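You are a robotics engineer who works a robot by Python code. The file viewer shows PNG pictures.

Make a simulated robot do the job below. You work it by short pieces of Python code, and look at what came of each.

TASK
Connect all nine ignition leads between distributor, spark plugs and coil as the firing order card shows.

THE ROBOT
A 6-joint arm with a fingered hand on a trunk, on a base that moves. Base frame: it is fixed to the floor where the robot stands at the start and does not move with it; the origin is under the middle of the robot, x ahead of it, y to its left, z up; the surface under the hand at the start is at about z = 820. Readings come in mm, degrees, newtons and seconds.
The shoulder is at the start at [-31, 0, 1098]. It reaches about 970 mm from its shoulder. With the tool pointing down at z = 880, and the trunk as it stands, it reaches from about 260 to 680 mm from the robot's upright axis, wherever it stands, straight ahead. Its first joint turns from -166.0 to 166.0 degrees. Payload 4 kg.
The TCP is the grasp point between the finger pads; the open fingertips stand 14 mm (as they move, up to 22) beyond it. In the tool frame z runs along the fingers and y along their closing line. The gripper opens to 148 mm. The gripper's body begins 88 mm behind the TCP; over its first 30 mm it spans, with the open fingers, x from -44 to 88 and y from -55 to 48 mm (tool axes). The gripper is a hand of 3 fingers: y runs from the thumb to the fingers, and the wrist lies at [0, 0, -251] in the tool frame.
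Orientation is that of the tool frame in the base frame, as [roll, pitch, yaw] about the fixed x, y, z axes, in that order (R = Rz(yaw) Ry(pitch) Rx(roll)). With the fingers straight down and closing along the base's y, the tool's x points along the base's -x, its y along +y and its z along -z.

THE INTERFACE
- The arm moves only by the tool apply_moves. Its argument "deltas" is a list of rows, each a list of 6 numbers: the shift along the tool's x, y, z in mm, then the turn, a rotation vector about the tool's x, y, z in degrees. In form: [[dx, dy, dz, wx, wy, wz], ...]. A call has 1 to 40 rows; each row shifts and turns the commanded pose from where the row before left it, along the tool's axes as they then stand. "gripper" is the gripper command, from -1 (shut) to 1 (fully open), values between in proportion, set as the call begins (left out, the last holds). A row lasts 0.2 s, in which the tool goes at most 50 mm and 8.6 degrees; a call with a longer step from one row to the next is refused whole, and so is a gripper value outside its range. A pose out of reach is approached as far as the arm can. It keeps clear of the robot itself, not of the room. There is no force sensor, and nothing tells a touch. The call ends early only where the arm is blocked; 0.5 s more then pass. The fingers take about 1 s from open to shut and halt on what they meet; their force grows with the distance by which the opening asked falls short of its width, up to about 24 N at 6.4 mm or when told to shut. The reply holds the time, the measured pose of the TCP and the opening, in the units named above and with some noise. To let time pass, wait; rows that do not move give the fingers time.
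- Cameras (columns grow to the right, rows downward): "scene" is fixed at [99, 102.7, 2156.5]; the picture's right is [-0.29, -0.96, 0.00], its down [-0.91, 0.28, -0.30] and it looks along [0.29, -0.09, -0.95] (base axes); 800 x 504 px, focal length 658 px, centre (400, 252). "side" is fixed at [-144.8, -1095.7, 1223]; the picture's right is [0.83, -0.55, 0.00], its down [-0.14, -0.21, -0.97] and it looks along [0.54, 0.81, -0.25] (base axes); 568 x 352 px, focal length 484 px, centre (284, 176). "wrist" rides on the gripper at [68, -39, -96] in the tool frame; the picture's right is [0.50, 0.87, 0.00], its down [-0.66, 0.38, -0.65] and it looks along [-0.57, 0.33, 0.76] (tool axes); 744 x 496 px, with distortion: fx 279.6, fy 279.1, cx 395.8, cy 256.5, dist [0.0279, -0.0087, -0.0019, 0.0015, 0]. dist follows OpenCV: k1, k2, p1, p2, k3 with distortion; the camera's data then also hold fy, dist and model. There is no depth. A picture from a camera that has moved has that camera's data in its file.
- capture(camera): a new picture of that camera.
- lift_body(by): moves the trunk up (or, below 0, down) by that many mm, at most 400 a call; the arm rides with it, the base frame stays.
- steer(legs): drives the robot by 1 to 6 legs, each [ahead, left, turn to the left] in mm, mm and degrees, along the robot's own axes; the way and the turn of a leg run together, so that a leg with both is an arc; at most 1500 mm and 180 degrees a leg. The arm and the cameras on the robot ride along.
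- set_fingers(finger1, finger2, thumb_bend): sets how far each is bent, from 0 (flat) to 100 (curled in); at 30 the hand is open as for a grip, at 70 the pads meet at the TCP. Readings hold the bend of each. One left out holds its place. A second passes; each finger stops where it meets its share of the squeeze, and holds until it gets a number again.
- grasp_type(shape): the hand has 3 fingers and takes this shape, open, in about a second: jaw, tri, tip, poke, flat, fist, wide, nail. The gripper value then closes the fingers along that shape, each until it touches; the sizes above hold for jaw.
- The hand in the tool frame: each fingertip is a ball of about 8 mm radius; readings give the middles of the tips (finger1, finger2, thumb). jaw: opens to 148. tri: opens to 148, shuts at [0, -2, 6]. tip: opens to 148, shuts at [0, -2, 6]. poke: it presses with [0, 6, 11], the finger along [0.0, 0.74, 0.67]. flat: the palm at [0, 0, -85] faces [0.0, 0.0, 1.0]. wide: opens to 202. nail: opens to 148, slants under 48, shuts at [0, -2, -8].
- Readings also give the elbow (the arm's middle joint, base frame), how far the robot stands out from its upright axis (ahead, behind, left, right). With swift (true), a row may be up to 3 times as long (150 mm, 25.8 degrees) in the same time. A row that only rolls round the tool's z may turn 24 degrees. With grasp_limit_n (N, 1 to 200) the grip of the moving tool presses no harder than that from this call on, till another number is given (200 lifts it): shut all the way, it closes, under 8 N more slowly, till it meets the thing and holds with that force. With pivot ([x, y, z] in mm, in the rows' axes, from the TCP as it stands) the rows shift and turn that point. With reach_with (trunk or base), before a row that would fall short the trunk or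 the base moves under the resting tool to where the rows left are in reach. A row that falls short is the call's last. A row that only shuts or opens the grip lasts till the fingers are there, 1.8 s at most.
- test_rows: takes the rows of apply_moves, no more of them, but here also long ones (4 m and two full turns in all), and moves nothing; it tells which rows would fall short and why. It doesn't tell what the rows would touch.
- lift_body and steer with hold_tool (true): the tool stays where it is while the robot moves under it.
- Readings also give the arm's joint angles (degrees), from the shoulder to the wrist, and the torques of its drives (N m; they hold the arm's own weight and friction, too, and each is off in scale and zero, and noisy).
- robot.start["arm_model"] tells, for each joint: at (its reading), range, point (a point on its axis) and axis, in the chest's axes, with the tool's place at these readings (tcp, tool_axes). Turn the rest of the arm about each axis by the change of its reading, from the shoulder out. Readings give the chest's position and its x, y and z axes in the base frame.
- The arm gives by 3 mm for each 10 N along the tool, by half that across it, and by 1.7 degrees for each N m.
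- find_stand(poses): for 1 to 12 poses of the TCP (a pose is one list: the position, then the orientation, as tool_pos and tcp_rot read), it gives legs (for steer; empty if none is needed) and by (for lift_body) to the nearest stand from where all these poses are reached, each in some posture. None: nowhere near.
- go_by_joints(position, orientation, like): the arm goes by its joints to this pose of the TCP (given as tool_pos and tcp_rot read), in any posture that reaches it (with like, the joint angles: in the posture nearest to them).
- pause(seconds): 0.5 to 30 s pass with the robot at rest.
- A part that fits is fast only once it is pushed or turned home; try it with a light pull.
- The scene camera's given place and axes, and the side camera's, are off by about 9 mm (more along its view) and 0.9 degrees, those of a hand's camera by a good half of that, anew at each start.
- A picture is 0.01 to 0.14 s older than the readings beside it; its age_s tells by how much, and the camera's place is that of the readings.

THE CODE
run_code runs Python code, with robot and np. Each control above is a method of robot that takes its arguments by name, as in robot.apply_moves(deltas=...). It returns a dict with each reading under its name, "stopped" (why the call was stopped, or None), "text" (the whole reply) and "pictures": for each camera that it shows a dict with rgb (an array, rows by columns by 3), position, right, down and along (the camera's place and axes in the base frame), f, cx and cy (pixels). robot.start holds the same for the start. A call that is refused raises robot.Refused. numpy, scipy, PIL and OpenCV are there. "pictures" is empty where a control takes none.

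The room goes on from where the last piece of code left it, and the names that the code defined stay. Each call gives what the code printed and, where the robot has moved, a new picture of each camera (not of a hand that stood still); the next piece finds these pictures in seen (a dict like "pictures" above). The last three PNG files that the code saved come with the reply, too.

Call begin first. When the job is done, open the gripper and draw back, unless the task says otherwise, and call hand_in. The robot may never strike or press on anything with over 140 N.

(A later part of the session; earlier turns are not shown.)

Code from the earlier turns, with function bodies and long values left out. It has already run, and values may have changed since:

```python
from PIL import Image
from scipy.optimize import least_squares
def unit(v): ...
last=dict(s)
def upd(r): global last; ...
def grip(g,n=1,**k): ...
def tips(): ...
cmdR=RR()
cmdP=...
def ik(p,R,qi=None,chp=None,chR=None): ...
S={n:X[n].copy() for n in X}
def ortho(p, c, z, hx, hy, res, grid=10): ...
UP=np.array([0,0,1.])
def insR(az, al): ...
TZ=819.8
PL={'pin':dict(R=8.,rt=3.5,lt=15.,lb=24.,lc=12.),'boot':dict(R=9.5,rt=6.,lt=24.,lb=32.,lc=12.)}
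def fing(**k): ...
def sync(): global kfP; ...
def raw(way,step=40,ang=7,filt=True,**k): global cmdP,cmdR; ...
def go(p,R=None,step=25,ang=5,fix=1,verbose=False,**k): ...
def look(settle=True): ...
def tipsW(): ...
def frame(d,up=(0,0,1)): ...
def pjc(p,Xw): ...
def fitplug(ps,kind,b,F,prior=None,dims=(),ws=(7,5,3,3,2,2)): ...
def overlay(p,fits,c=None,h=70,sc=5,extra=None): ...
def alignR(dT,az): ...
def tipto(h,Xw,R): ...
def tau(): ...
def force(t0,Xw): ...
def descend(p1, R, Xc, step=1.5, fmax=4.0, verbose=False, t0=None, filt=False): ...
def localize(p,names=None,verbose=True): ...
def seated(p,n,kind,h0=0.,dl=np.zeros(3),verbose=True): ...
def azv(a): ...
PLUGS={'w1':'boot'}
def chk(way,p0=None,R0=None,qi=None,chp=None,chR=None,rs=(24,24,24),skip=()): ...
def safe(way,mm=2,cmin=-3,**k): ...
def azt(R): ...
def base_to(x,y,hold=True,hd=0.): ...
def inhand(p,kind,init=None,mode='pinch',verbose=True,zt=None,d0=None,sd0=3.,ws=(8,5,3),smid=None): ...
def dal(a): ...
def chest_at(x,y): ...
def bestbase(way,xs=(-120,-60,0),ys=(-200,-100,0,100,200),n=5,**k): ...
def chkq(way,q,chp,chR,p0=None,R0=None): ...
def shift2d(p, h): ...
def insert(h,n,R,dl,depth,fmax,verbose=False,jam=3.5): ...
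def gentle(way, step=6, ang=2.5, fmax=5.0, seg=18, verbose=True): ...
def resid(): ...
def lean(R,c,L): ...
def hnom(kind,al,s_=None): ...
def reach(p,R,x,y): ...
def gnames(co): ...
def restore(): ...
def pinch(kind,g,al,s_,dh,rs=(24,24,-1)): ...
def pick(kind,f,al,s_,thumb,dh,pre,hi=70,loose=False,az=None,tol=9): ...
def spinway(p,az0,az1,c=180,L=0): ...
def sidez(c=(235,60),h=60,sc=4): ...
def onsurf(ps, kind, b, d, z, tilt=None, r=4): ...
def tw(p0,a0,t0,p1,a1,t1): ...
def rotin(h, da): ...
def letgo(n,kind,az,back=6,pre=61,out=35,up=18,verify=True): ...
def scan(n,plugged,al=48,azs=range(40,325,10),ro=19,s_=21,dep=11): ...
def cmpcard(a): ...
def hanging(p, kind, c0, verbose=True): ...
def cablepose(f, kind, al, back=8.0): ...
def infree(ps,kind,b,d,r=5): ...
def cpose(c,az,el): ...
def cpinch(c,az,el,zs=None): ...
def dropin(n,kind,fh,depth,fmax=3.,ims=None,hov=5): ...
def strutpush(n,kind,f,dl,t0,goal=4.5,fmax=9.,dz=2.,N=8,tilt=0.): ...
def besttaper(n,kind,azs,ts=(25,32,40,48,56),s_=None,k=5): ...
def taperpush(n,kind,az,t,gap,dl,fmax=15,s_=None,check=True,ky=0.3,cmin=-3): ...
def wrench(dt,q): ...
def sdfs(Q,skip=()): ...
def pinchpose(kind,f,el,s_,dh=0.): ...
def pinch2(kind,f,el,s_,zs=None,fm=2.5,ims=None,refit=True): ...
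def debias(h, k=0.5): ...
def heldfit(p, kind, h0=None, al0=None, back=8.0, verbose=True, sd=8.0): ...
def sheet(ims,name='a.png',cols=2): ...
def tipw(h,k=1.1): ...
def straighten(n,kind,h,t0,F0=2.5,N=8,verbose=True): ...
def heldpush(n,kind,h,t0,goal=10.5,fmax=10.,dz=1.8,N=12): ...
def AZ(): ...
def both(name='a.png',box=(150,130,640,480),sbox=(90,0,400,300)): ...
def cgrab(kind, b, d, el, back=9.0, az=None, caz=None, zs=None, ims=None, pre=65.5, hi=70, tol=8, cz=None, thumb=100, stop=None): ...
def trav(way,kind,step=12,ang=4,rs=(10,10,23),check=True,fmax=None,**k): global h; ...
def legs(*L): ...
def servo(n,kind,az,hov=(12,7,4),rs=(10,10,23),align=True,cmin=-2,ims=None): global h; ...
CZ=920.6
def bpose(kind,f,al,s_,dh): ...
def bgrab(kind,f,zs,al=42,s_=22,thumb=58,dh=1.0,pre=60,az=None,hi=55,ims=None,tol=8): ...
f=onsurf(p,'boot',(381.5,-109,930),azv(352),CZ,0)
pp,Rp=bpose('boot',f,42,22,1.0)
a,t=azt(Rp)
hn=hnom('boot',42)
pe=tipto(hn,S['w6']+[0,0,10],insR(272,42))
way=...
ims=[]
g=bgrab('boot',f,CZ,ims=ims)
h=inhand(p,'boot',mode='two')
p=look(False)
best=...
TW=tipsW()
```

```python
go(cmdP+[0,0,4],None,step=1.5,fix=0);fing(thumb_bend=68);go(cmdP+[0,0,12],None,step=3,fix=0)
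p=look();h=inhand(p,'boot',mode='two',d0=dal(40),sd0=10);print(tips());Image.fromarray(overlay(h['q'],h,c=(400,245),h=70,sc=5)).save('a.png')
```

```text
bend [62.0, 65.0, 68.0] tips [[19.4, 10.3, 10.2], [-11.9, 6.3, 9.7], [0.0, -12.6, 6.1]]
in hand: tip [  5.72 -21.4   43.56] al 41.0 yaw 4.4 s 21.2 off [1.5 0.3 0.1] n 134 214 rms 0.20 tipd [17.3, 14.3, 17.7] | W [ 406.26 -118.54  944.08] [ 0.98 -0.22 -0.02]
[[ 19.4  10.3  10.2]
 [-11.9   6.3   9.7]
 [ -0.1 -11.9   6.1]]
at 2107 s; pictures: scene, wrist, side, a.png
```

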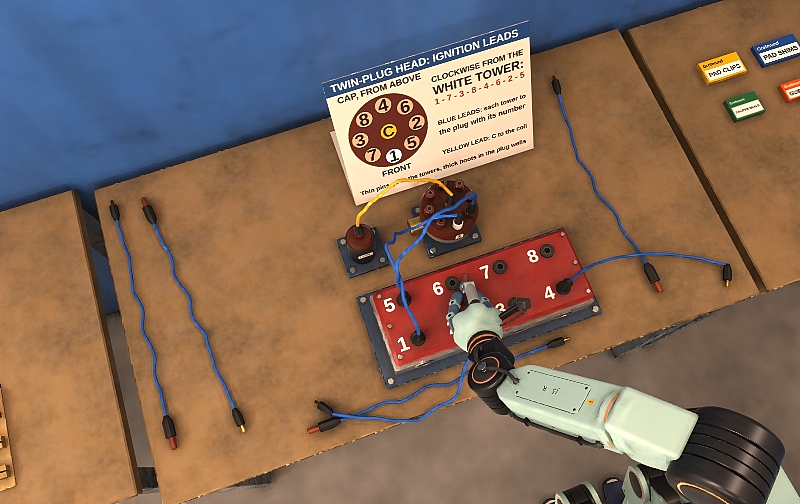

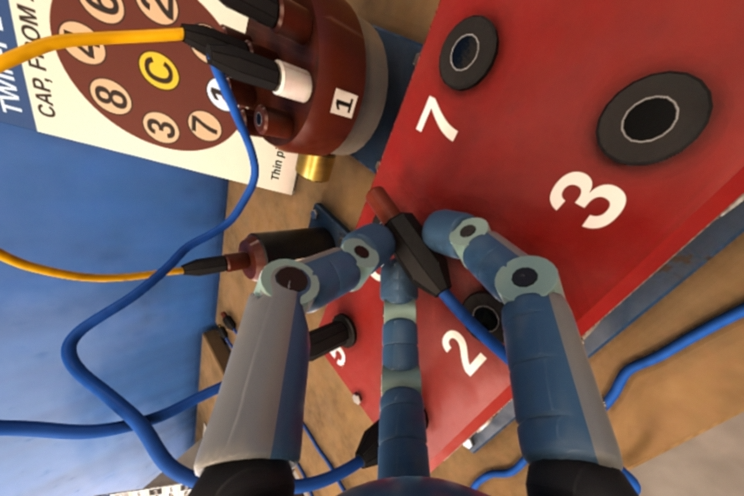

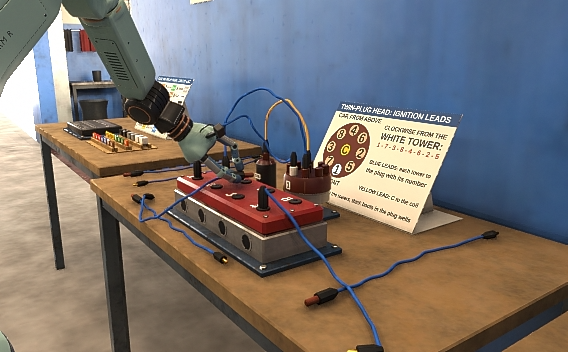

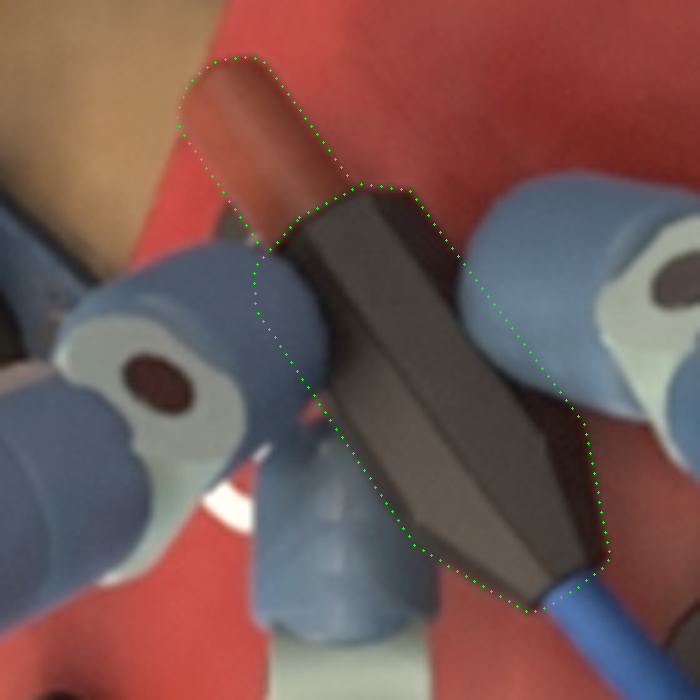

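```python
def bfit(p,kind,h0,verbose=True):
    return inhand(p,kind,init=h0,mode='two',verbose=verbose)
def btrav(way,kind,step=8,ang=3,rs=(20,20,12),**k):
    global h
    print(safe(way,rs=rs,**k))
    for w in way:
        go(*w,step=step,ang=ang,fix=0);p=look(False);h2=bfit(p,kind,h)
        if h2['n']<60: print('lost fit');return False
        h=h2
    return True
way=legs(((362,-125,962),330,-32),((360,-140,978),300,-10),((380,-118,982),284,15),((396,-102,985),278,32))
btrav(way,'boot');print(tips())
```

```text
{'q': [-15.0, 46.0, 0.0, 57.0, 32.0, 68.0, -95.0], 'margin': 44.8, 'err': 0.0, 'jump': 12.8, 'clear': [(18.0, 'head', 'finger'), (42.1, 'plug w1', 'finger'), (70.6, 'plug w5', 'finger')]}
in hand: tip [  5.28 -21.05  44.55] al 40.7 yaw 4.2 s 21.7 off [ 1.8 -0.1 -0.3] n 147 212 rms 0.20 tipd [17.5, 14.1, 18.3] | W [ 395.87 -150.92  936.07] [ 0.79 -0.54 -0.3 ]
in hand: tip [  3.25 -19.24  45.81] al 37.0 yaw 0.9 s 21.5 off [1.2 0.3 0.2] n 141 210 rms 0.20 tipd [17.0, 14.5, 18.2] | W [ 370.55 -163.16  936.22] [ 0.35 -0.64 -0.68]
in hand: tip [  6.05 -21.68  43.67] al 40.7 yaw 4.2 s 21.5 off [1.  0.6 0.4] n 159 214 rms 0.21 tipd [16.9, 14.7, 17.4] | W [ 375.38 -131.16  933.72] [ 0.03 -0.43 -0.9 ]
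in hand: tip [  5.27 -21.83  43.86] al 41.9 yaw 4.0 s 21.7 off [ 1.6 -0.1 -0.2] n 148 214 rms 0.25 tipd [17.4, 14.2, 18.1] | W [391.71 -96.83 936.03] [-0.04 -0.19 -0.98]
[[ 19.4  10.3  10.2]
 [-11.9   6.3   9.7]
 [ -0.1 -11.9   6.1]]
at 2117 s; pictures: scene, wrist, side
```

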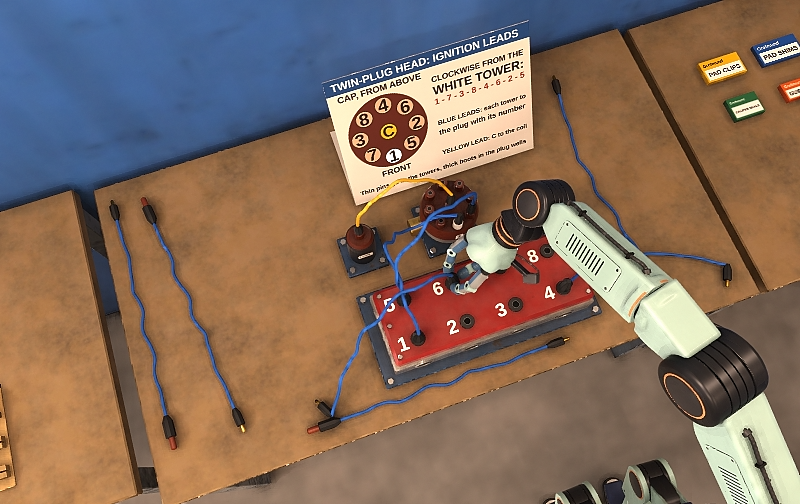

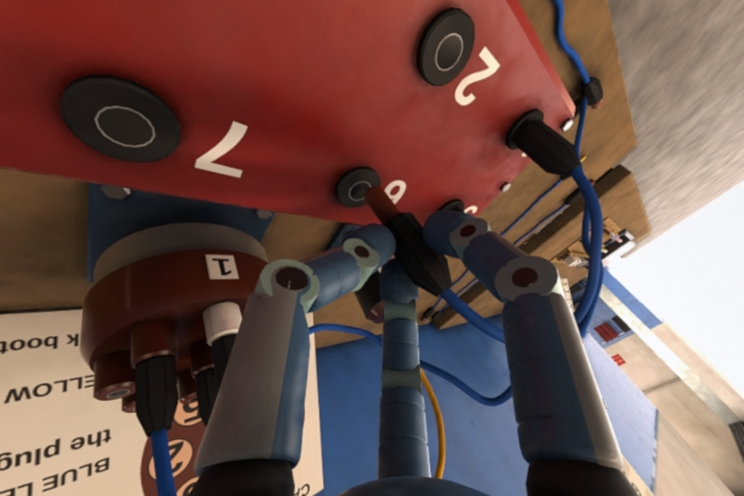

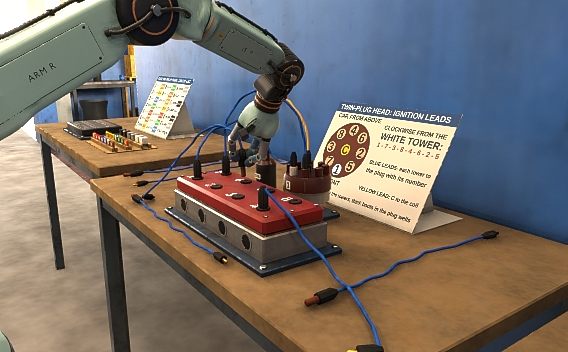

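```python
R=alignR(h['d'],278);n='w6'
print(safe([(tipto(h,S[n]+[0,0,8],R),R),(tipto(h,S[n]-[0,0,18],R),R)],rs=(20,20,12),cmin=-2))
go(tipto(h,S[n]+[0,0,8],R),R,step=3,ang=2,fix=1);p=look();dl=localize(p);h2=bfit(p,'boot',h)
assert h2['n']>100 and np.linalg.norm(h2['tip']-h['tip'])<3
h=dict(h2,tip=(h['tip']+h2['tip'])/2);R=alignR(h['d'],278)
res,t0,tg=insert(h,n,R,dl,21,14);p=look(False);f=seated(p,n,'boot',4,dl)
Image.fromarray(overlay(p,f,c=(400,235),h=70,sc=5)).save('a.png')
```

```text
{'q': [-11.0, 47.0, 0.0, 63.0, 46.0, 63.0, -111.0], 'margin': 50.2, 'err': 0.0, 'jump': 14.4, 'clear': [(12.7, 'head', 'finger'), (46.3, 'plug w4', 'cam'), (54.0, 'plug T1', 'finger')]}
rings [('w2', [0.3, -0.3]), ('w6', [-0.1, -0.5]), ('w7', [-0.1, 0.1])] -> true minus believed [-0.21 -0.15  0.38]
in hand: tip [  6.36 -23.78  41.19] al 46.2 yaw 5.2 s 20.8 off [ 0.8  0.1 -0. ] n 132 219 rms 0.19 tipd [16.8, 15.1, 17.5] | W [399.04 -97.68 933.36] [-0.01 -0.08 -1.  ]
Traceback (most recent call last):
  File "code216", line 4, in <module>
    assert h2['n']>100 and np.linalg.norm(h2['tip']-h['tip'])<3
           ^^^^^^^^^^^^^^^^^^^^^^^^^^^^^^^^^^^^^^^^^^^^^^^^^^^^
AssertionError
at 2119 s; pictures: scene, wrist, side
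```

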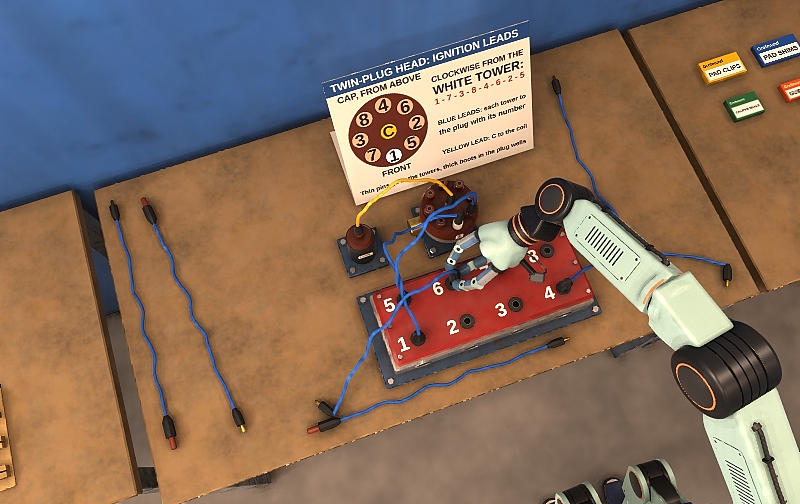

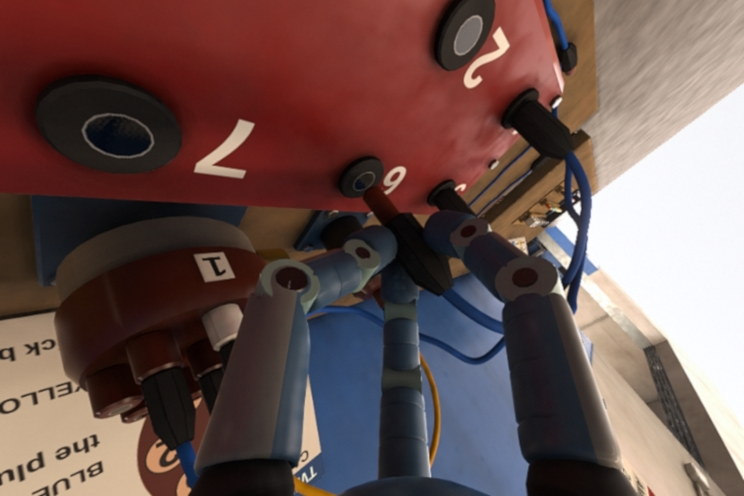

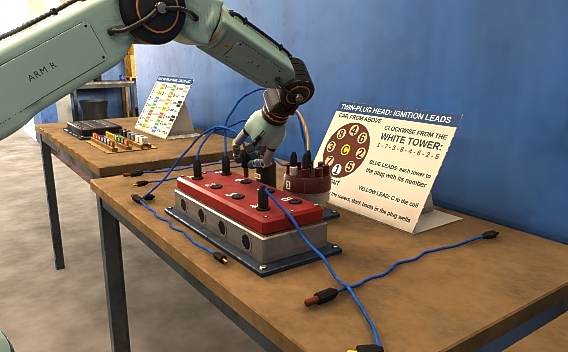

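```python
print(shift2d(p,h),pjc(h['q'],np.array([h['tip'],h2['tip']])))
h=dict(h,tip=0.7*h['tip']+0.3*h2['tip'],d=unit(0.7*h['d']+0.3*h2['d']));R=alignR(h['d'],278)
res,t0,tg=insert(h,n,R,dl,21,14);p=look(False);f=seated(p,n,'boot',4,dl)
Image.fromarray(overlay(p,f,c=(400,235),h=70,sc=5)).save('a.png')
```

```text
[-0.23  1.48 -1.2 ] [[371.51 191.6 ]
 [368.9  190.78]]
done -2:0.1 -0:0.2 0:-0.0 2:0.1 2:-0.0 4:0.3 4:0.3 6:0.6 6:0.3 8:0.7 8:1.5 10:1.9 10:2.0 12:2.7 12:3.8 14:3.5 14:2.7 16:2.6 16:2.2 18:2.4 18:3.6 20:4.5 20:4.6 F [0.35 1.73 4.61] [[16.9, 12.3, 9.5], [-12.7, 7.7, 9.7], [0.7, -12.1, 5.3]]
w6 gap 6.0 dir [-0.03 -0.06 -1.  ] 81 218
at 2133 s; pictures: scene, wrist, side, a.png
```

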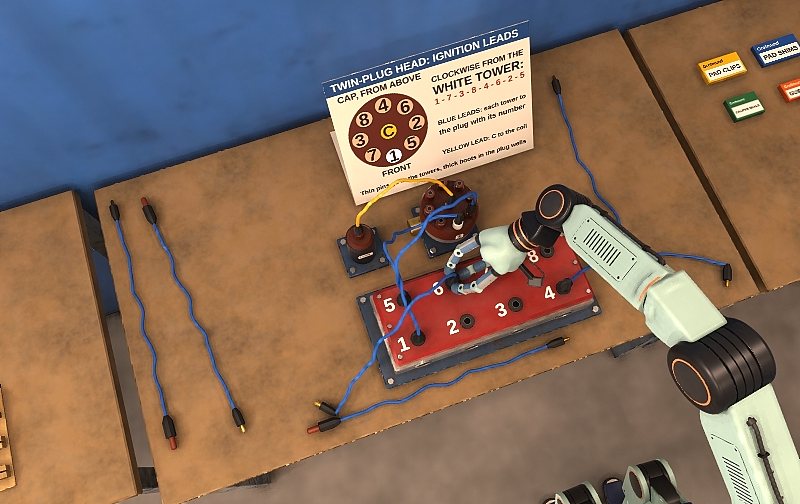

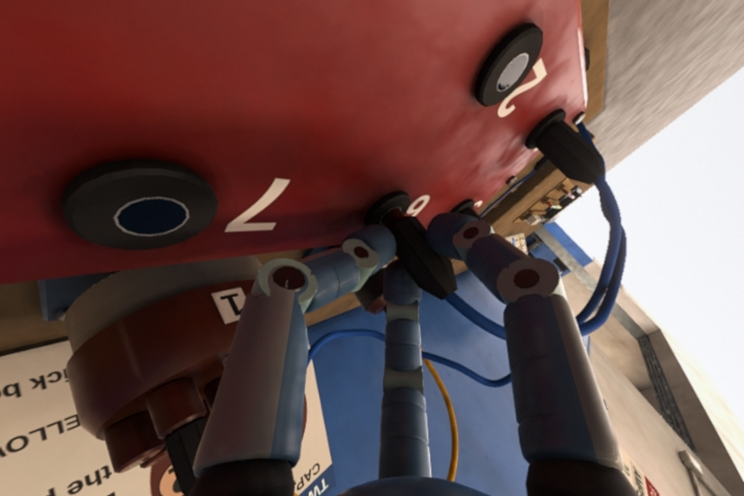

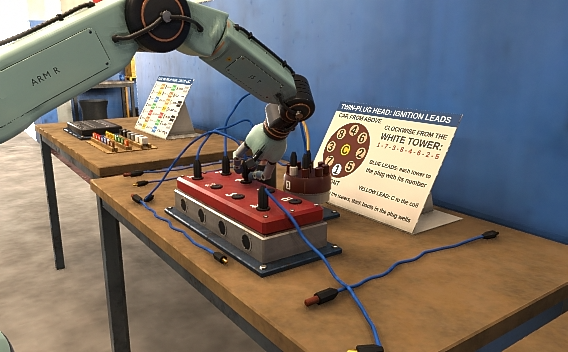

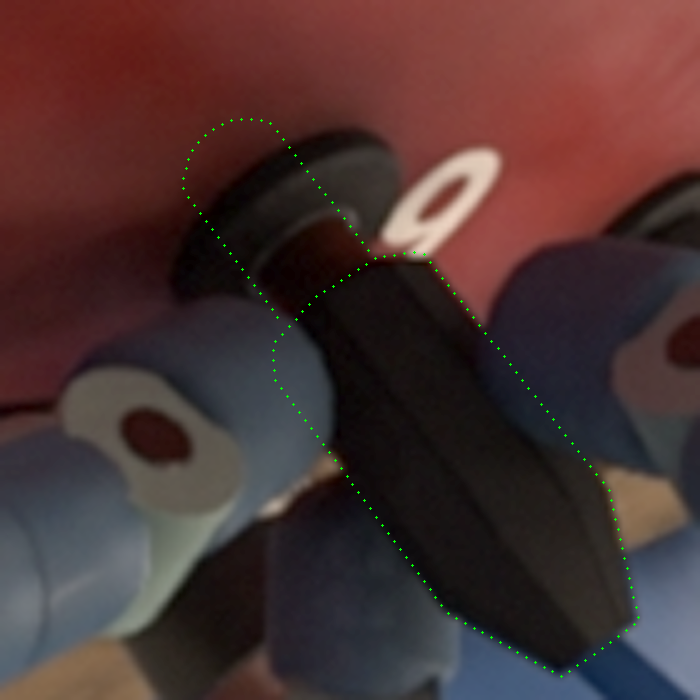

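```python
def pushon(n,t0,dist,fmax,ky=0.3,dz=1.):
    p0=cmdP.copy();lat=np.zeros(3);log=[]
    for z in np.arange(dz,dist+.1,dz):
        if not raw([(p0+lat-[0,0,z],None)],2,1,filt=False): break
        F=force(t0,S[n]+[0,0,15]);log.append('%.0f:%.1f'%(z,F[2]))
        if np.linalg.norm(F[:2])>1: lat[:2]=np.clip(lat[:2]+np.clip(ky*F[:2],-0.7,0.7),-3,3)
        if F[2]>fmax or np.linalg.norm(F[:2])>7: break
    print(' '.join(log),F,'lat',lat,last['fingertips'])
pushon('w6',t0,9,14);p=look(False);f=seated(p,n,'boot',1,dl)
Image.fromarray(overlay(p,f,c=(400,235),h=70,sc=5)).save('a.png')
```

```text
1:6.0 2:6.0 3:6.6 4:6.8 5:6.9 6:7.0 7:6.8 8:6.5 9:6.6 [0.05 0.88 6.56] lat [0.26 1.69 0.  ] [[17.8, 12.8, 10.5], [-13.4, 8.1, 9.9], [0.7, -12.1, 5.3]]
w6 gap 4.7 dir [ 0.   -0.05 -1.  ] 93 225
at 2137 s; pictures: scene, wrist, side, a.png
```

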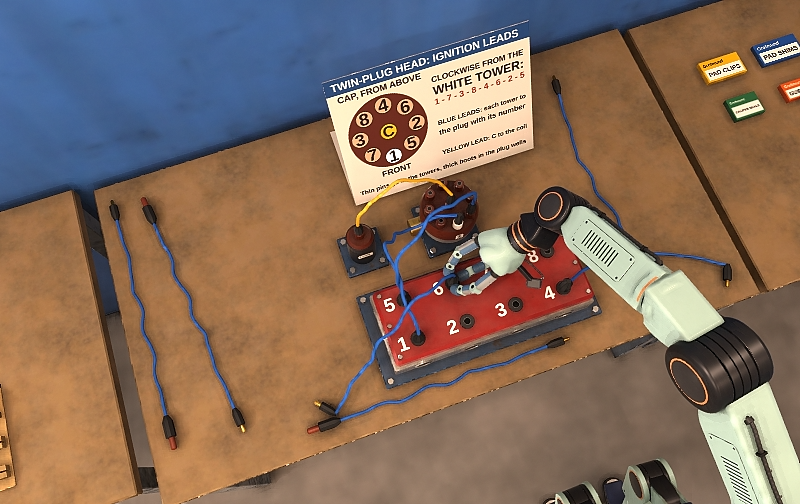

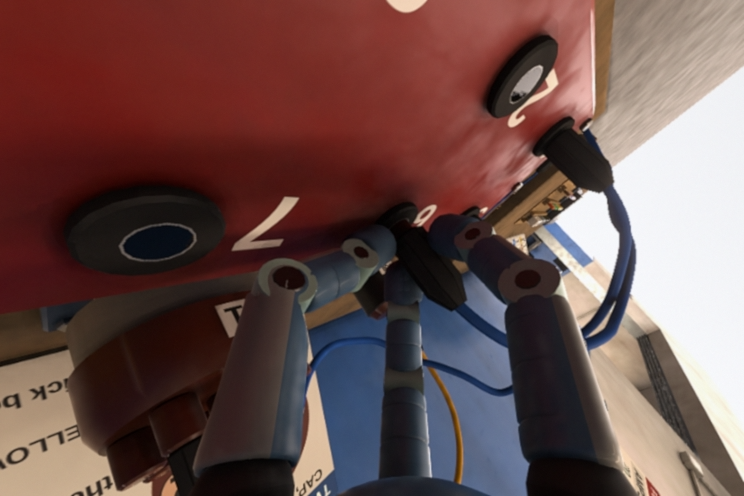

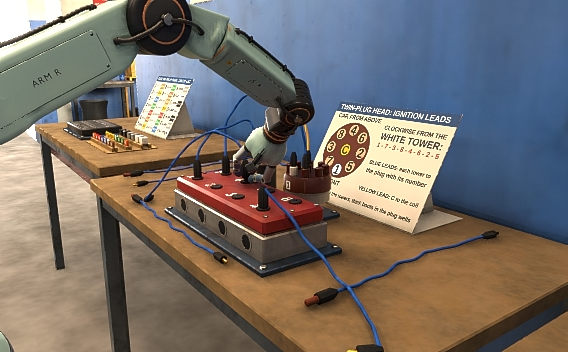

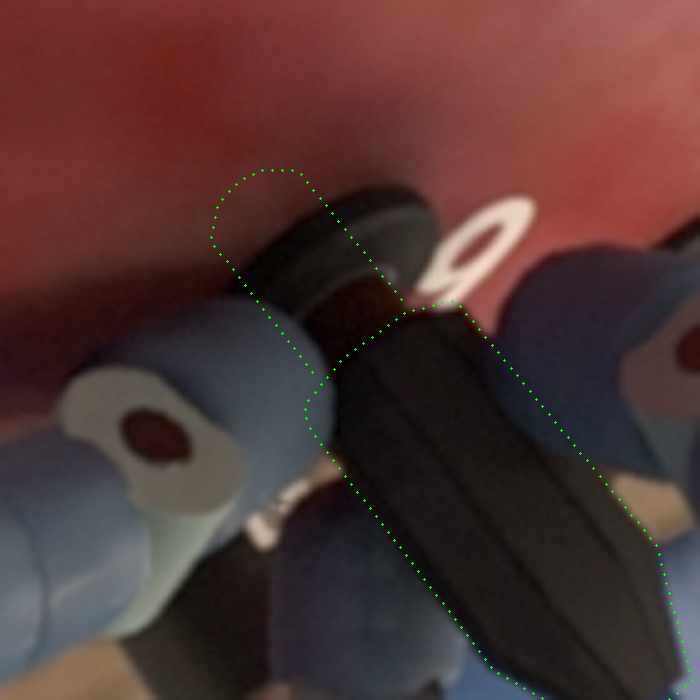

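```python
def tripush(n,kind,az,gap,s_=None,g_open=-0.45,fmax=24,ims=None,t=0.,up=22):
    m=PL[kind];s_=m['lb']-7 if s_ is None else s_;Rv=insR(az,t);o=Rv@np.array([0,0,6.]);c=S[n]+[0,0,gap+s_]-o
    way=legs((c,az,t));safe(way+[(c-[0,0,gap+3],Rv)],rs=(28,28,28),skip=('plug '+n,))
    assert gentle(way,step=3,ang=2,fmax=4,verbose=False)
    go(c,Rv,fix=1);p=look();dl=localize(p,verbose=False);f=seated(p,n,kind,gap,dl)
    if ims is not None: ims.append(overlay(p,f,c=(400,240),h=55,sc=4))
    g2=f['b'][2]-(S[n]-dl)[2]
    if f['n']<50 or abs(g2-gap)>7: raise RuntimeError('plug not as expected')
    c=S[n]-dl+[0,0,g2+s_]-o;go(c+[0,0,1],Rv,step=1.5,fix=0);go(c,Rv,step=1,fix=0)
    t0=tau();grip(-1,1);print('closed',force(t0,S[n]+[0,0,s_]),last['fingertips']);pushon(n,t0,g2+14,fmax)
    raw([(cmdP+[0,0,6],None)],1.5,1,filt=False);grip(g_open,2);sync()
    go(cmdP+[0,0,up]+azv(az)*min(8,t*0.5),None,step=4,fix=1);p=look();dl=localize(p,verbose=False);f=seated(p,n,kind,0,dl)
    if ims is not None: ims.append(overlay(p,f,c=(400,240),h=55,sc=4))
    PLUGS[n]=kind
    return f
raw([(cmdP+[0,0,2],None)],1,1,filt=False);grip(-0.45,3);sync();print(tips())
ims=[];f=tripush('w6','boot',275,4.7,ims=ims,t=12);sheet(ims)
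```

```text
[[ 26.2  15.    7.1]
 [-25.8  16.1   6.1]
 [  0.7 -25.4   3. ]]
felt [13.6]
Traceback (most recent call last):
  File "code219", line 17, in <module>
    ims=[];f=tripush('w6','boot',275,4.7,ims=ims,t=12);sheet(ims)
             ~~~~~~~^^^^^^^^^^^^^^^^^^^^^^^^^^^^^^^^^^
  File "code219", line 4, in tripush
    assert gentle(way,step=3,ang=2,fmax=4,verbose=False)
           ~~~~~~^^^^^^^^^^^^^^^^^^^^^^^^^^^^^^^^^^^^^^^
AssertionError
at 2140 s; pictures: scene, wrist, side
```

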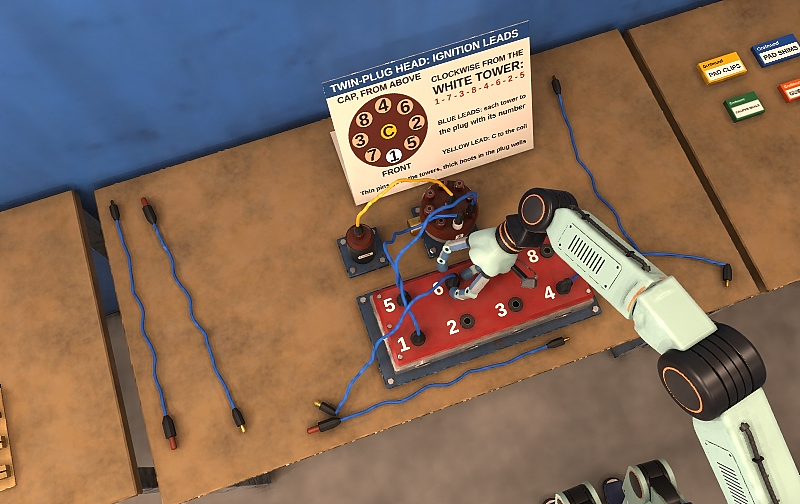

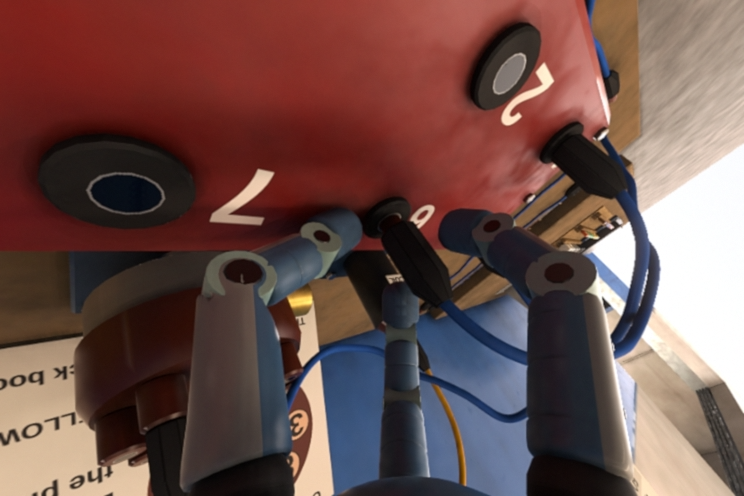

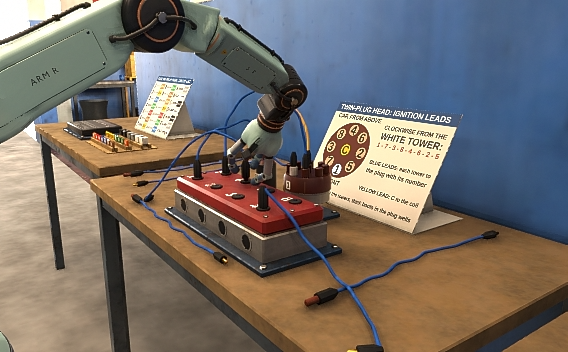

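```python
go(cmdP+[0,0,10],None,step=2,fix=0);print(resid(),tips(),tipsW()[:,2])
ims=[];f=tripush('w6','boot',275,4.7,ims=ims,t=12);sheet(ims)
```

```text
0.18243306801063566 [[ 25.3  15.2   6.5]
 [-24.7  14.4   5.4]
 [  0.4 -34.    6.4]] [961.39 963.53 933.67]
w6 gap 5.8 dir [-0.01 -0.04 -1.  ] 88 181
closed [ 0.48 -0.74 -1.79] [[12.7, 8.3, 4.7], [-11.8, 6.9, 6.2], [0.2, -14.8, 5.1]]
1:1.6 2:1.7 3:3.3 4:6.1 5:7.5 6:8.7 7:9.2 8:9.6 9:10.8 10:8.4 11:8.3 12:8.8 13:8.5 14:9.0 15:10.4 16:12.1 17:11.7 18:13.2 19:14.5 [-0.09 -1.67 14.49] lat [-0.66 -0.09  0.  ] [[13.2, 7.9, 5.3], [-12.7, 6.9, 5.4], [0.2, -14.8, 5.1]]
w6 gap -1.0 dir [-0.01 -0.   -1.  ] 63 157
at 2163 s; pictures: scene, wrist, side, a.png
```

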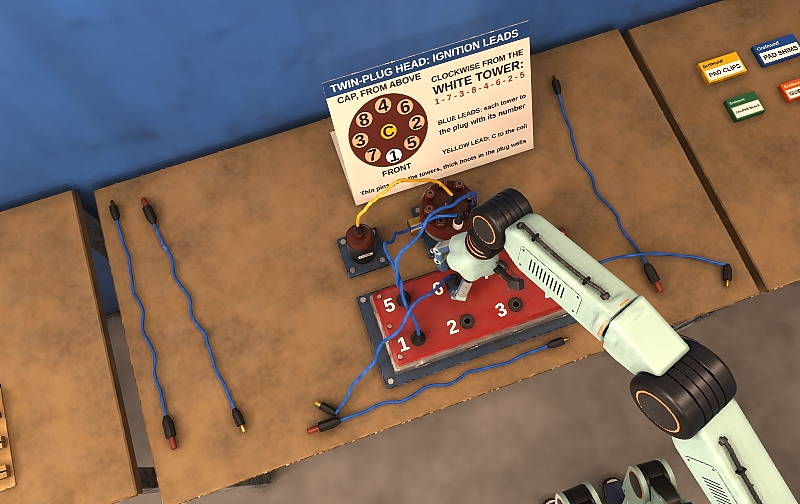

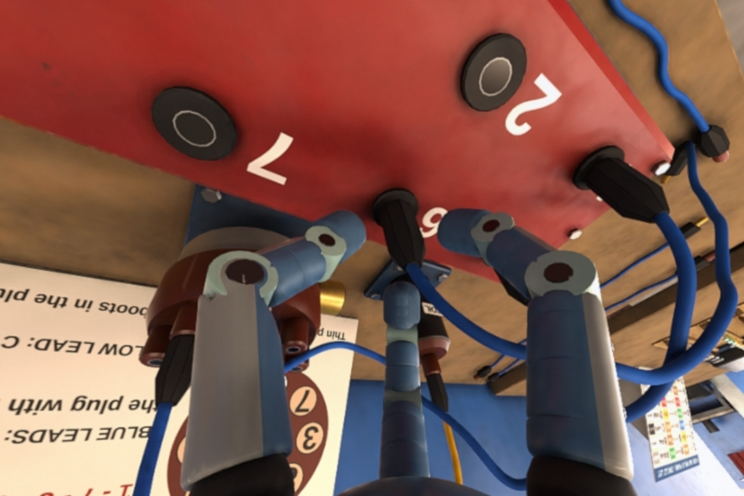

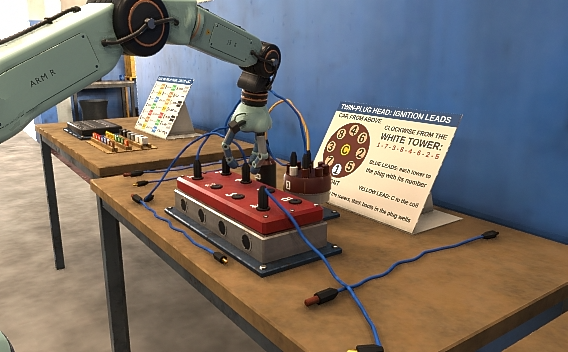

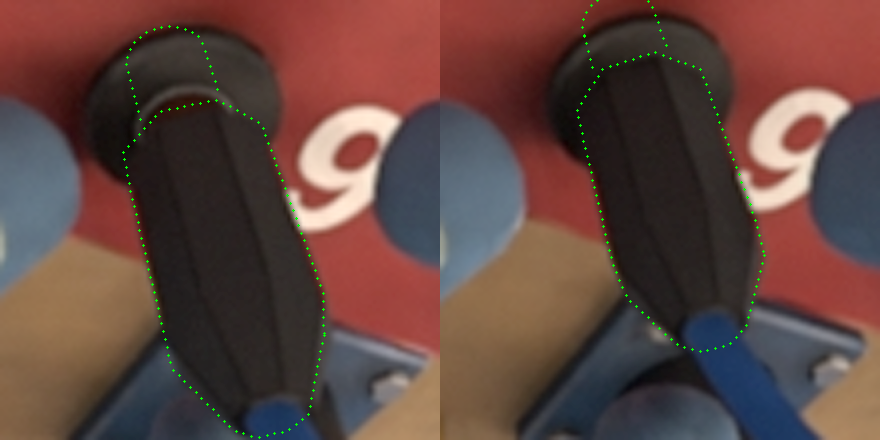

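```python
print(gentle(legs((cmdP+[-10,-55,25],275,12),((350,-190,1100),275,5)),step=8,seg=25,fmax=4))
way=legs(((280,-150,1230),270,0));print(safe(way));print(gentle(way,step=12,seg=40,fmax=4))
base_to(-200,0)
way=legs(((270,60,1230),220,0),((260,190,1100),180,0),((262,200,990),170,0));print(chk(way,rs=(28,28,28)))
```

```text
felt [1.0, 0.9, 0.7, 0.6, 0.4, 0.7, 0.6, 0.3]
True
{'q': [-29.0, 23.0, 0.0, 51.0, -4.0, 97.0, -61.0], 'margin': 17.6, 'err': 0.0, 'jump': 3.2, 'clear': [(150.0, 'plug w4', 'finger'), (150.2, 'plug w6', 'finger'), (177.2, 'plug T1', 'finger')]}
felt [0.6, 0.6, 0.7, 0.7]
True
base [-196.2, 5.1, -0.4] None []
{'q': [-24.0, 22.0, 0.0, 94.0, -4.0, 56.0, 35.0], 'margin': 22.9, 'err': 0.0, 'jump': 7.7, 'clear': [(121.9, 'head', 'finger'), (145.6, 'plug w1', 'finger'), (156.2, 'table', 'finger')]}
at 2185 s; pictures: scene, wrist, side
```

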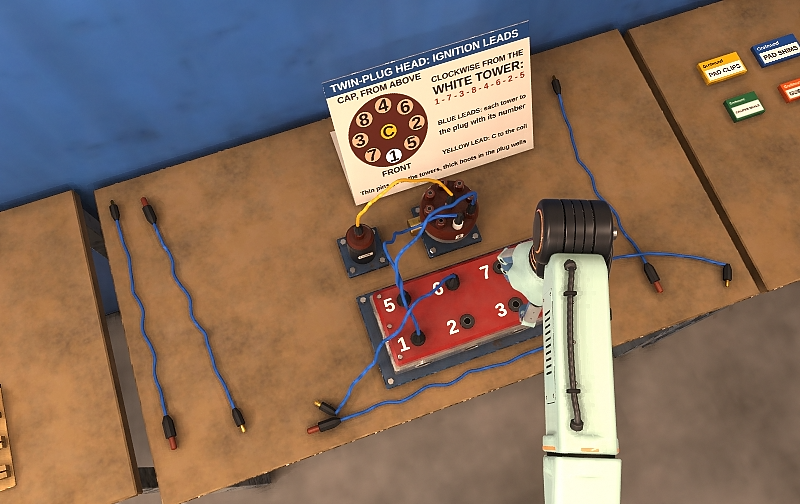

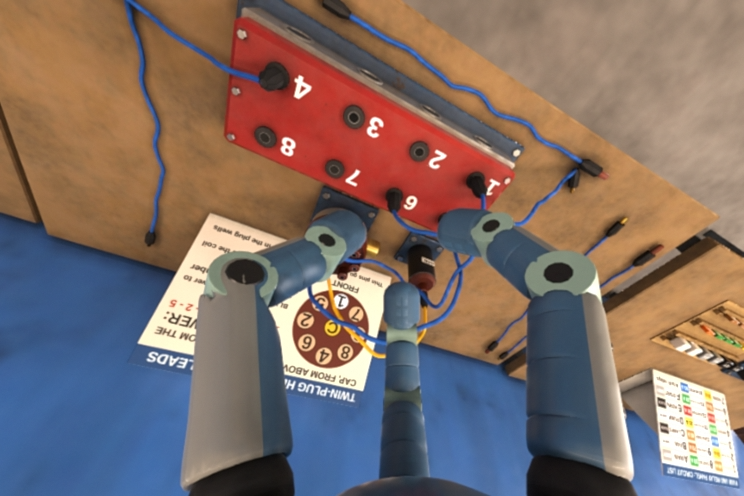

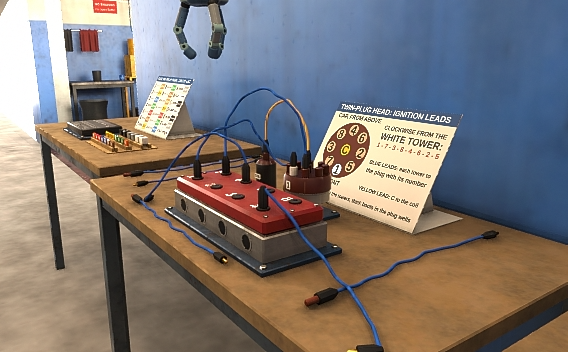

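```python
way=legs(((270,60,1230),220,0),((255,215,1100),170,0),((250,235,960),150,0));print(safe(way,rs=(28,28,28)))
for w in way[:-1]: go(*w,step=20,ang=6,fix=0)
print(gentle(way[-1:],step=10,seg=35,fmax=3.5));go(cmdP+[0,0,-3],None,fix=1)
p=look();Image.fromarray(ortho(p,(255,190),828,75,90,0.2)).save('a.png')
```

```text
{'q': [-28.0, 25.0, 0.0, 95.0, -5.0, 52.0, 60.0], 'margin': 22.9, 'err': 0.0, 'jump': 7.7, 'clear': [(126.2, 'table', 'finger'), (137.6, 'head', 'finger'), (175.8, 'plug w1', 'finger')]}
felt [0.6, 0.4, 0.6, 0.5, 0.5]
True
at 2198 s; pictures: scene, wrist, side, a.png
```

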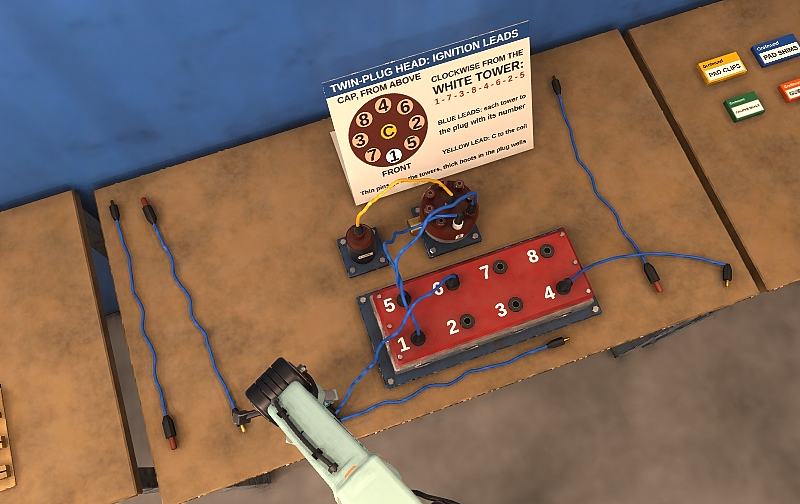

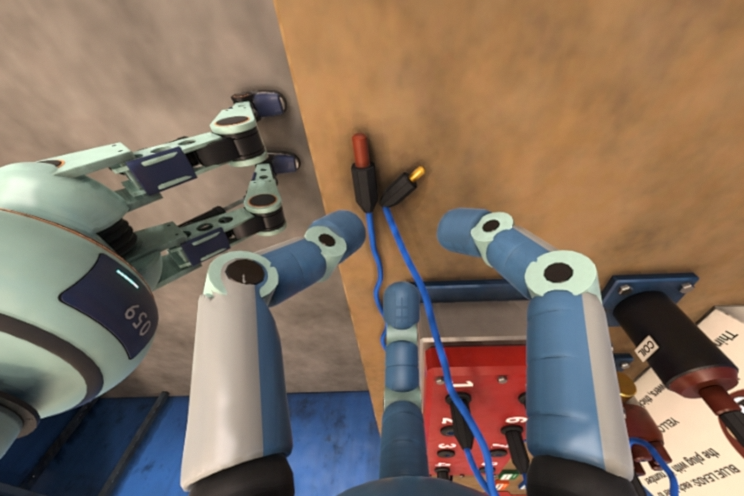

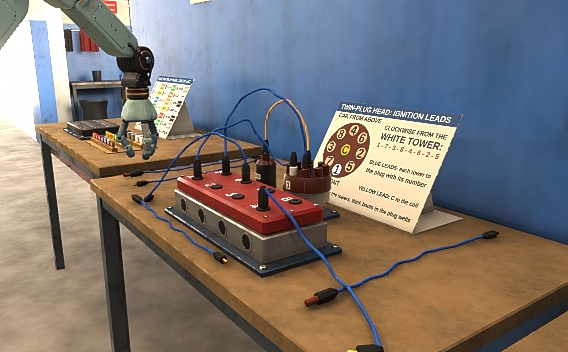

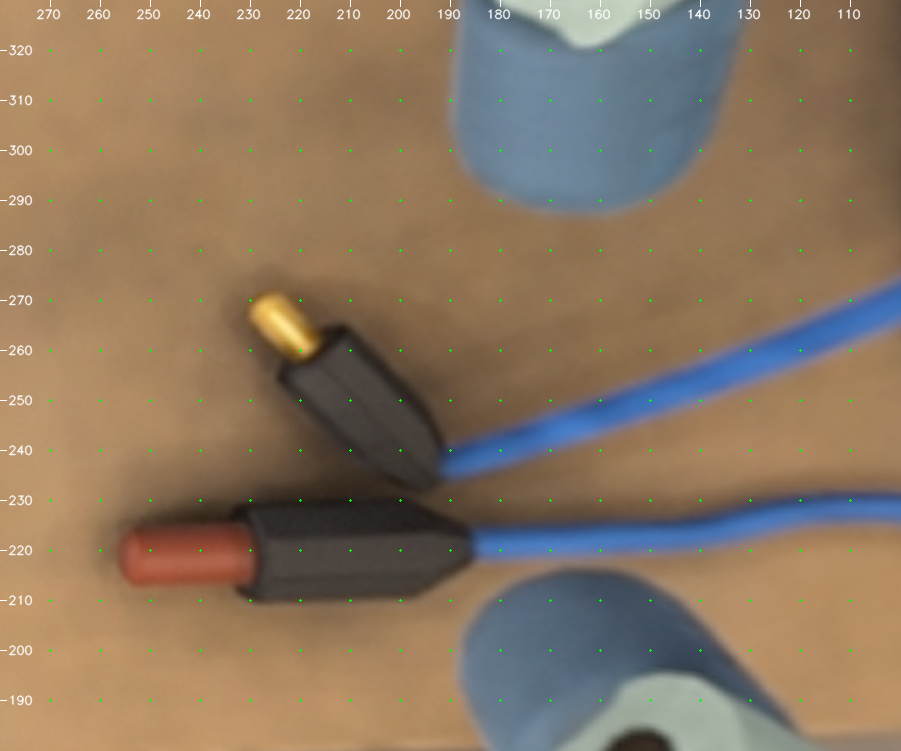

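```python
def bluemask(p):
    im=p['rgb'].astype(float);r,g_,b=im[...,0],im[...,1],im[...,2]
    return np.clip((b-r)/(b+r+10),0,1)
def cableline(ps,E0,u0,s0=6,s1=30,w=5):
    # straight piece of cable from E along u (away from the plug), fitted to the blue band in each view
    from scipy.ndimage import map_coordinates
    E=np.array(E0,float);u=unit(u0)
    for ww in (w*1.6,w,w*0.8):
        obs=[]
        for p in ps:
            M=bluemask(p)
            for s in np.arange(s0,s1+.1,2.):
                X=E+u*s;a,b=pjc(p,np.array([X,X+u]));sc=np.linalg.norm(b-a);pxmm=279/np.linalg.norm(X-p['position']);t=(b-a)/sc;n_=np.array([-t[1],t[0]])
                k=np.linspace(-ww,ww,41)*pxmm;U=a+k[:,None]*n_;v=map_coordinates(M,[U[:,1],U[:,0]],order=1);v=np.clip(v-0.25,0,1)
                if v.max()<0.1 or v[0]>0.3*v.max() or v[-1]>0.3*v.max(): continue
                v=np.minimum(v,0.6*v.max());obs.append((p,s,a+n_*(v@k/v.sum()),n_))
        e1=unit(np.cross(u,UP));e2=np.cross(u,e1)
        def res(x):
            E2=E+e1*x[0]+e2*x[1];u2=unit(u+e1*x[2]+e2*x[3])
            return np.r_[[(pjc(p,(E2+u2*s)[None])[0]-c)@n_ for p,s,c,n_ in obs],(E2-E0)/4,(u2-unit(u0))*1.]
        r=least_squares(res,np.zeros(4),loss='soft_l1',f_scale=0.4);x=r.x;E=E+e1*x[0]+e2*x[1];u=unit(u+e1*x[2]+e2*x[3])
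    print('cable: E',E,'u',u,'az to plug %.1f rise %.1f'%(np.degrees(np.arctan2(-u[1],-u[0]))%360,np.degrees(np.arcsin(u[2]))),'obs',[sum(o[0] is p for o in obs) for p in ps],'rms %.2f'%np.sqrt(np.mean(r.fun[:-6]**2)))
    return E,u
p1=p;f=onsurf(p1,'pin',(260,216,830),unit(azv(45)+UP*0.15),TZ,None,r=3)
fing(finger1=50,finger2=50);fing(thumb_bend=100)
way=legs(((240,225,900),105,10));print(safe(way,rs=(45,45,-1)));print(gentle(way,step=8,seg=25,fmax=3.5));go(cmdP+[0,0,-2],None,fix=1)
p2=look();f=onsurf([p1,p2],'pin',f['b'],f['d'],TZ,None,r=2);E0=f['b']-f['d']*36;print(E0)
E,u=cableline([p1,p2],E0,unit(azv(285)+UP*0.8))
sheet([overlay(q_,f,c=pjc(q_,E[None])[0],h=60,sc=5,extra=E+np.arange(0,40,4.)[:,None]*u) for q_ in (p1,p2)])
```

```text
fit [260.15 217.75 826.25] [ 0.72  0.69 -0.04] az 43.8 tilt -2.4 roll -9 70 102 0.30
bend [50.0, 50.0, 59.0] tips [[39.4, 22.1, 5.6], [-39.3, 22.2, 6.6], [-0.3, -27.8, 5.2]]
bend [50.0, 50.0, 100.0] tips [[39.4, 22.1, 5.6], [-39.3, 22.2, 6.6], [0.5, 26.4, -33.5]]
{'q': [-31.0, 30.0, 0.0, 98.0, -19.0, 48.0, 119.0], 'margin': 48.1, 'err': 0.0, 'jump': 10.2, 'clear': [(70.2, 'table', 'finger'), (125.2, 'head', 'finger'), (171.9, 'plug w1', 'finger')]}
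felt [0.3, 0.6, 0.7, 0.5, 0.4, 0.7]
True
fit [260.02 217.94 826.91] [ 0.71  0.7  -0.  ] az 44.5 tilt -0.2 roll 3 174 234 0.29
[234.35 192.7  827.04]
cable: E [235.58 194.58 828.39] u [ 0.37 -0.56  0.75] az to plug 123.6 rise 48.2 obs [13, 13] rms 0.10
at 2209 s; pictures: scene, wrist, side, a.png
```

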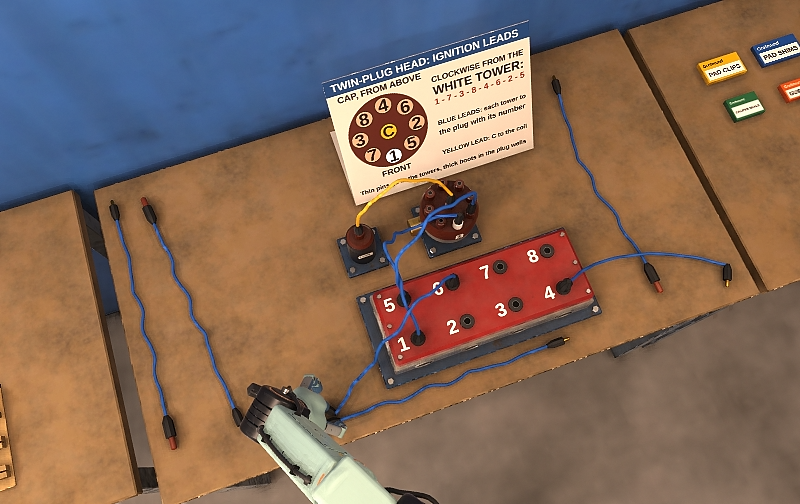

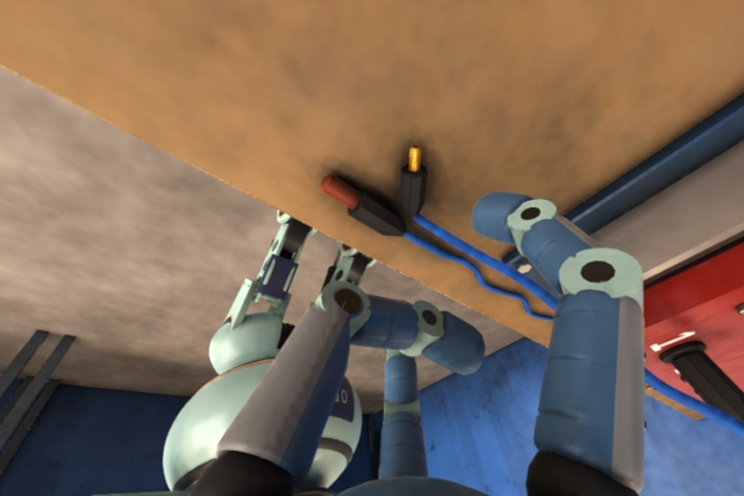

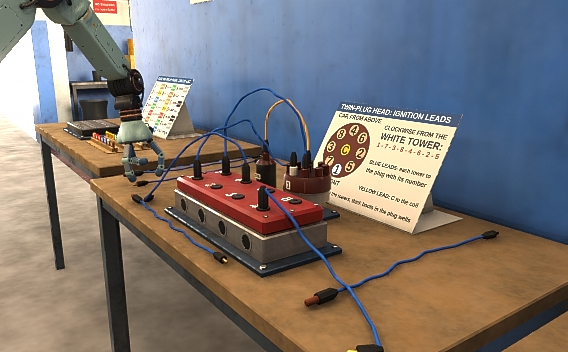

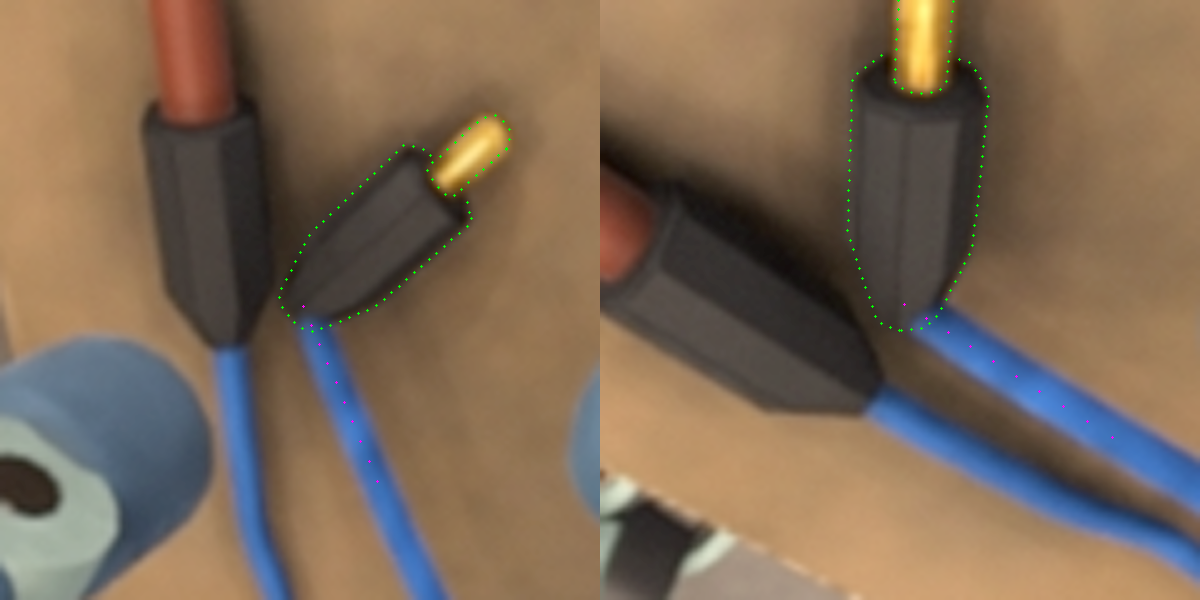

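```python
def cpinch(E,u,s,t,az=None,pre=65.5,hi=35,ps=(),ims=None,rs=(16,16,-1)):
    caz=np.degrees(np.arctan2(-u[1],-u[0]))%360;az=caz if az is None else az
    def pose(E,u): R=insR(az,t);return E+u*s-R@np.array([0,4.6,6.]),R
    pp,Rp=pose(E,u);fing(finger1=pre,finger2=pre)
    way=legs((pp+[0,0,hi],az,t),(pp+[0,0,18],az,t));print(safe(way+[(pp,Rp)],rs=rs,cmin=-1))
    assert gentle(way,step=8,ang=4,seg=25,fmax=3.5,verbose=False);go(pp+[0,0,14],Rp,step=2,fix=1);p=look()
    E2,u2=cableline(list(ps)+[p],E,u,s0=4,s1=26,w=4)
    if ims is not None: ims.append(overlay(p,[],c=pjc(p,E2[None])[0],h=55,sc=4,extra=E2+np.arange(0,40,4.)[:,None]*u2))
    assert np.linalg.norm(E2+u2*s-E-u*s)<4
    pp,Rp=pose(E2,u2);go(pp+[0,0,9],Rp,step=2,fix=0);go(pp+[0,0,7],Rp,step=2,fix=0)
    ok,F=descend(pp,Rp,pp,step=1.2,fmax=2.);print('down',ok,F,'left %.1f'%(cmdP[2]-pp[2]))
    if cmdP[2]-pp[2]>2.5: raise RuntimeError('stopped high')
    fing(finger1=72,finger2=72);T=tips();print('gap %.1f'%np.linalg.norm(T[0]-T[1]));return E2,u2
ims=[];E2,u2=cpinch(E,u,17,10,ps=[p1,p2],ims=ims)
go(cmdP+[3,-4,20],None,step=3,fix=0);go(cmdP+[8,-12,55],None,step=6,fix=0);upd(robot.pause(seconds=1))
p=look();fh=hanging(p,'pin',cmdP+cmdR@[0,4.6,6]-u2*15);ims.append(overlay(p,fh,c=(390,235),h=55,sc=4));sheet(ims)
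```

```text
bend [64.0, 65.0, 100.0] tips [[16.2, 9.1, 6.0], [-16.6, 9.2, 6.1], [-0.4, 27.3, -38.2]]
{'q': [-28.0, 32.0, 0.0, 106.0, -25.0, 35.0, 104.0], 'margin': 41.2, 'err': 0.0, 'jump': 6.0, 'clear': [(13.8, 'table', 'finger'), (78.3, 'head', 'finger'), (162.0, 'plug w1', 'finger')]}
cable: E [235.66 195.01 828.67] u [ 0.36 -0.57  0.74] az to plug 122.6 rise 47.5 obs [12, 12, 12] rms 0.18
down True [ 0.03 -0.21 -0.29] left 0.0
bend [69.0, 69.0, 100.0] tips [[9.9, 4.5, 5.3], [-9.5, 3.8, 5.6], [-0.5, 27.7, -42.1]]
gap 19.4
hang: tip [242.21 179.51 850.18] d [-0.02 -0.01 -1.  ] end [243.38 180.26 900.46] end-pinch [ -9.38   9.76 -16.3 ] 87 106 0.22
at 2228 s; pictures: scene, wrist, side, a.png
```

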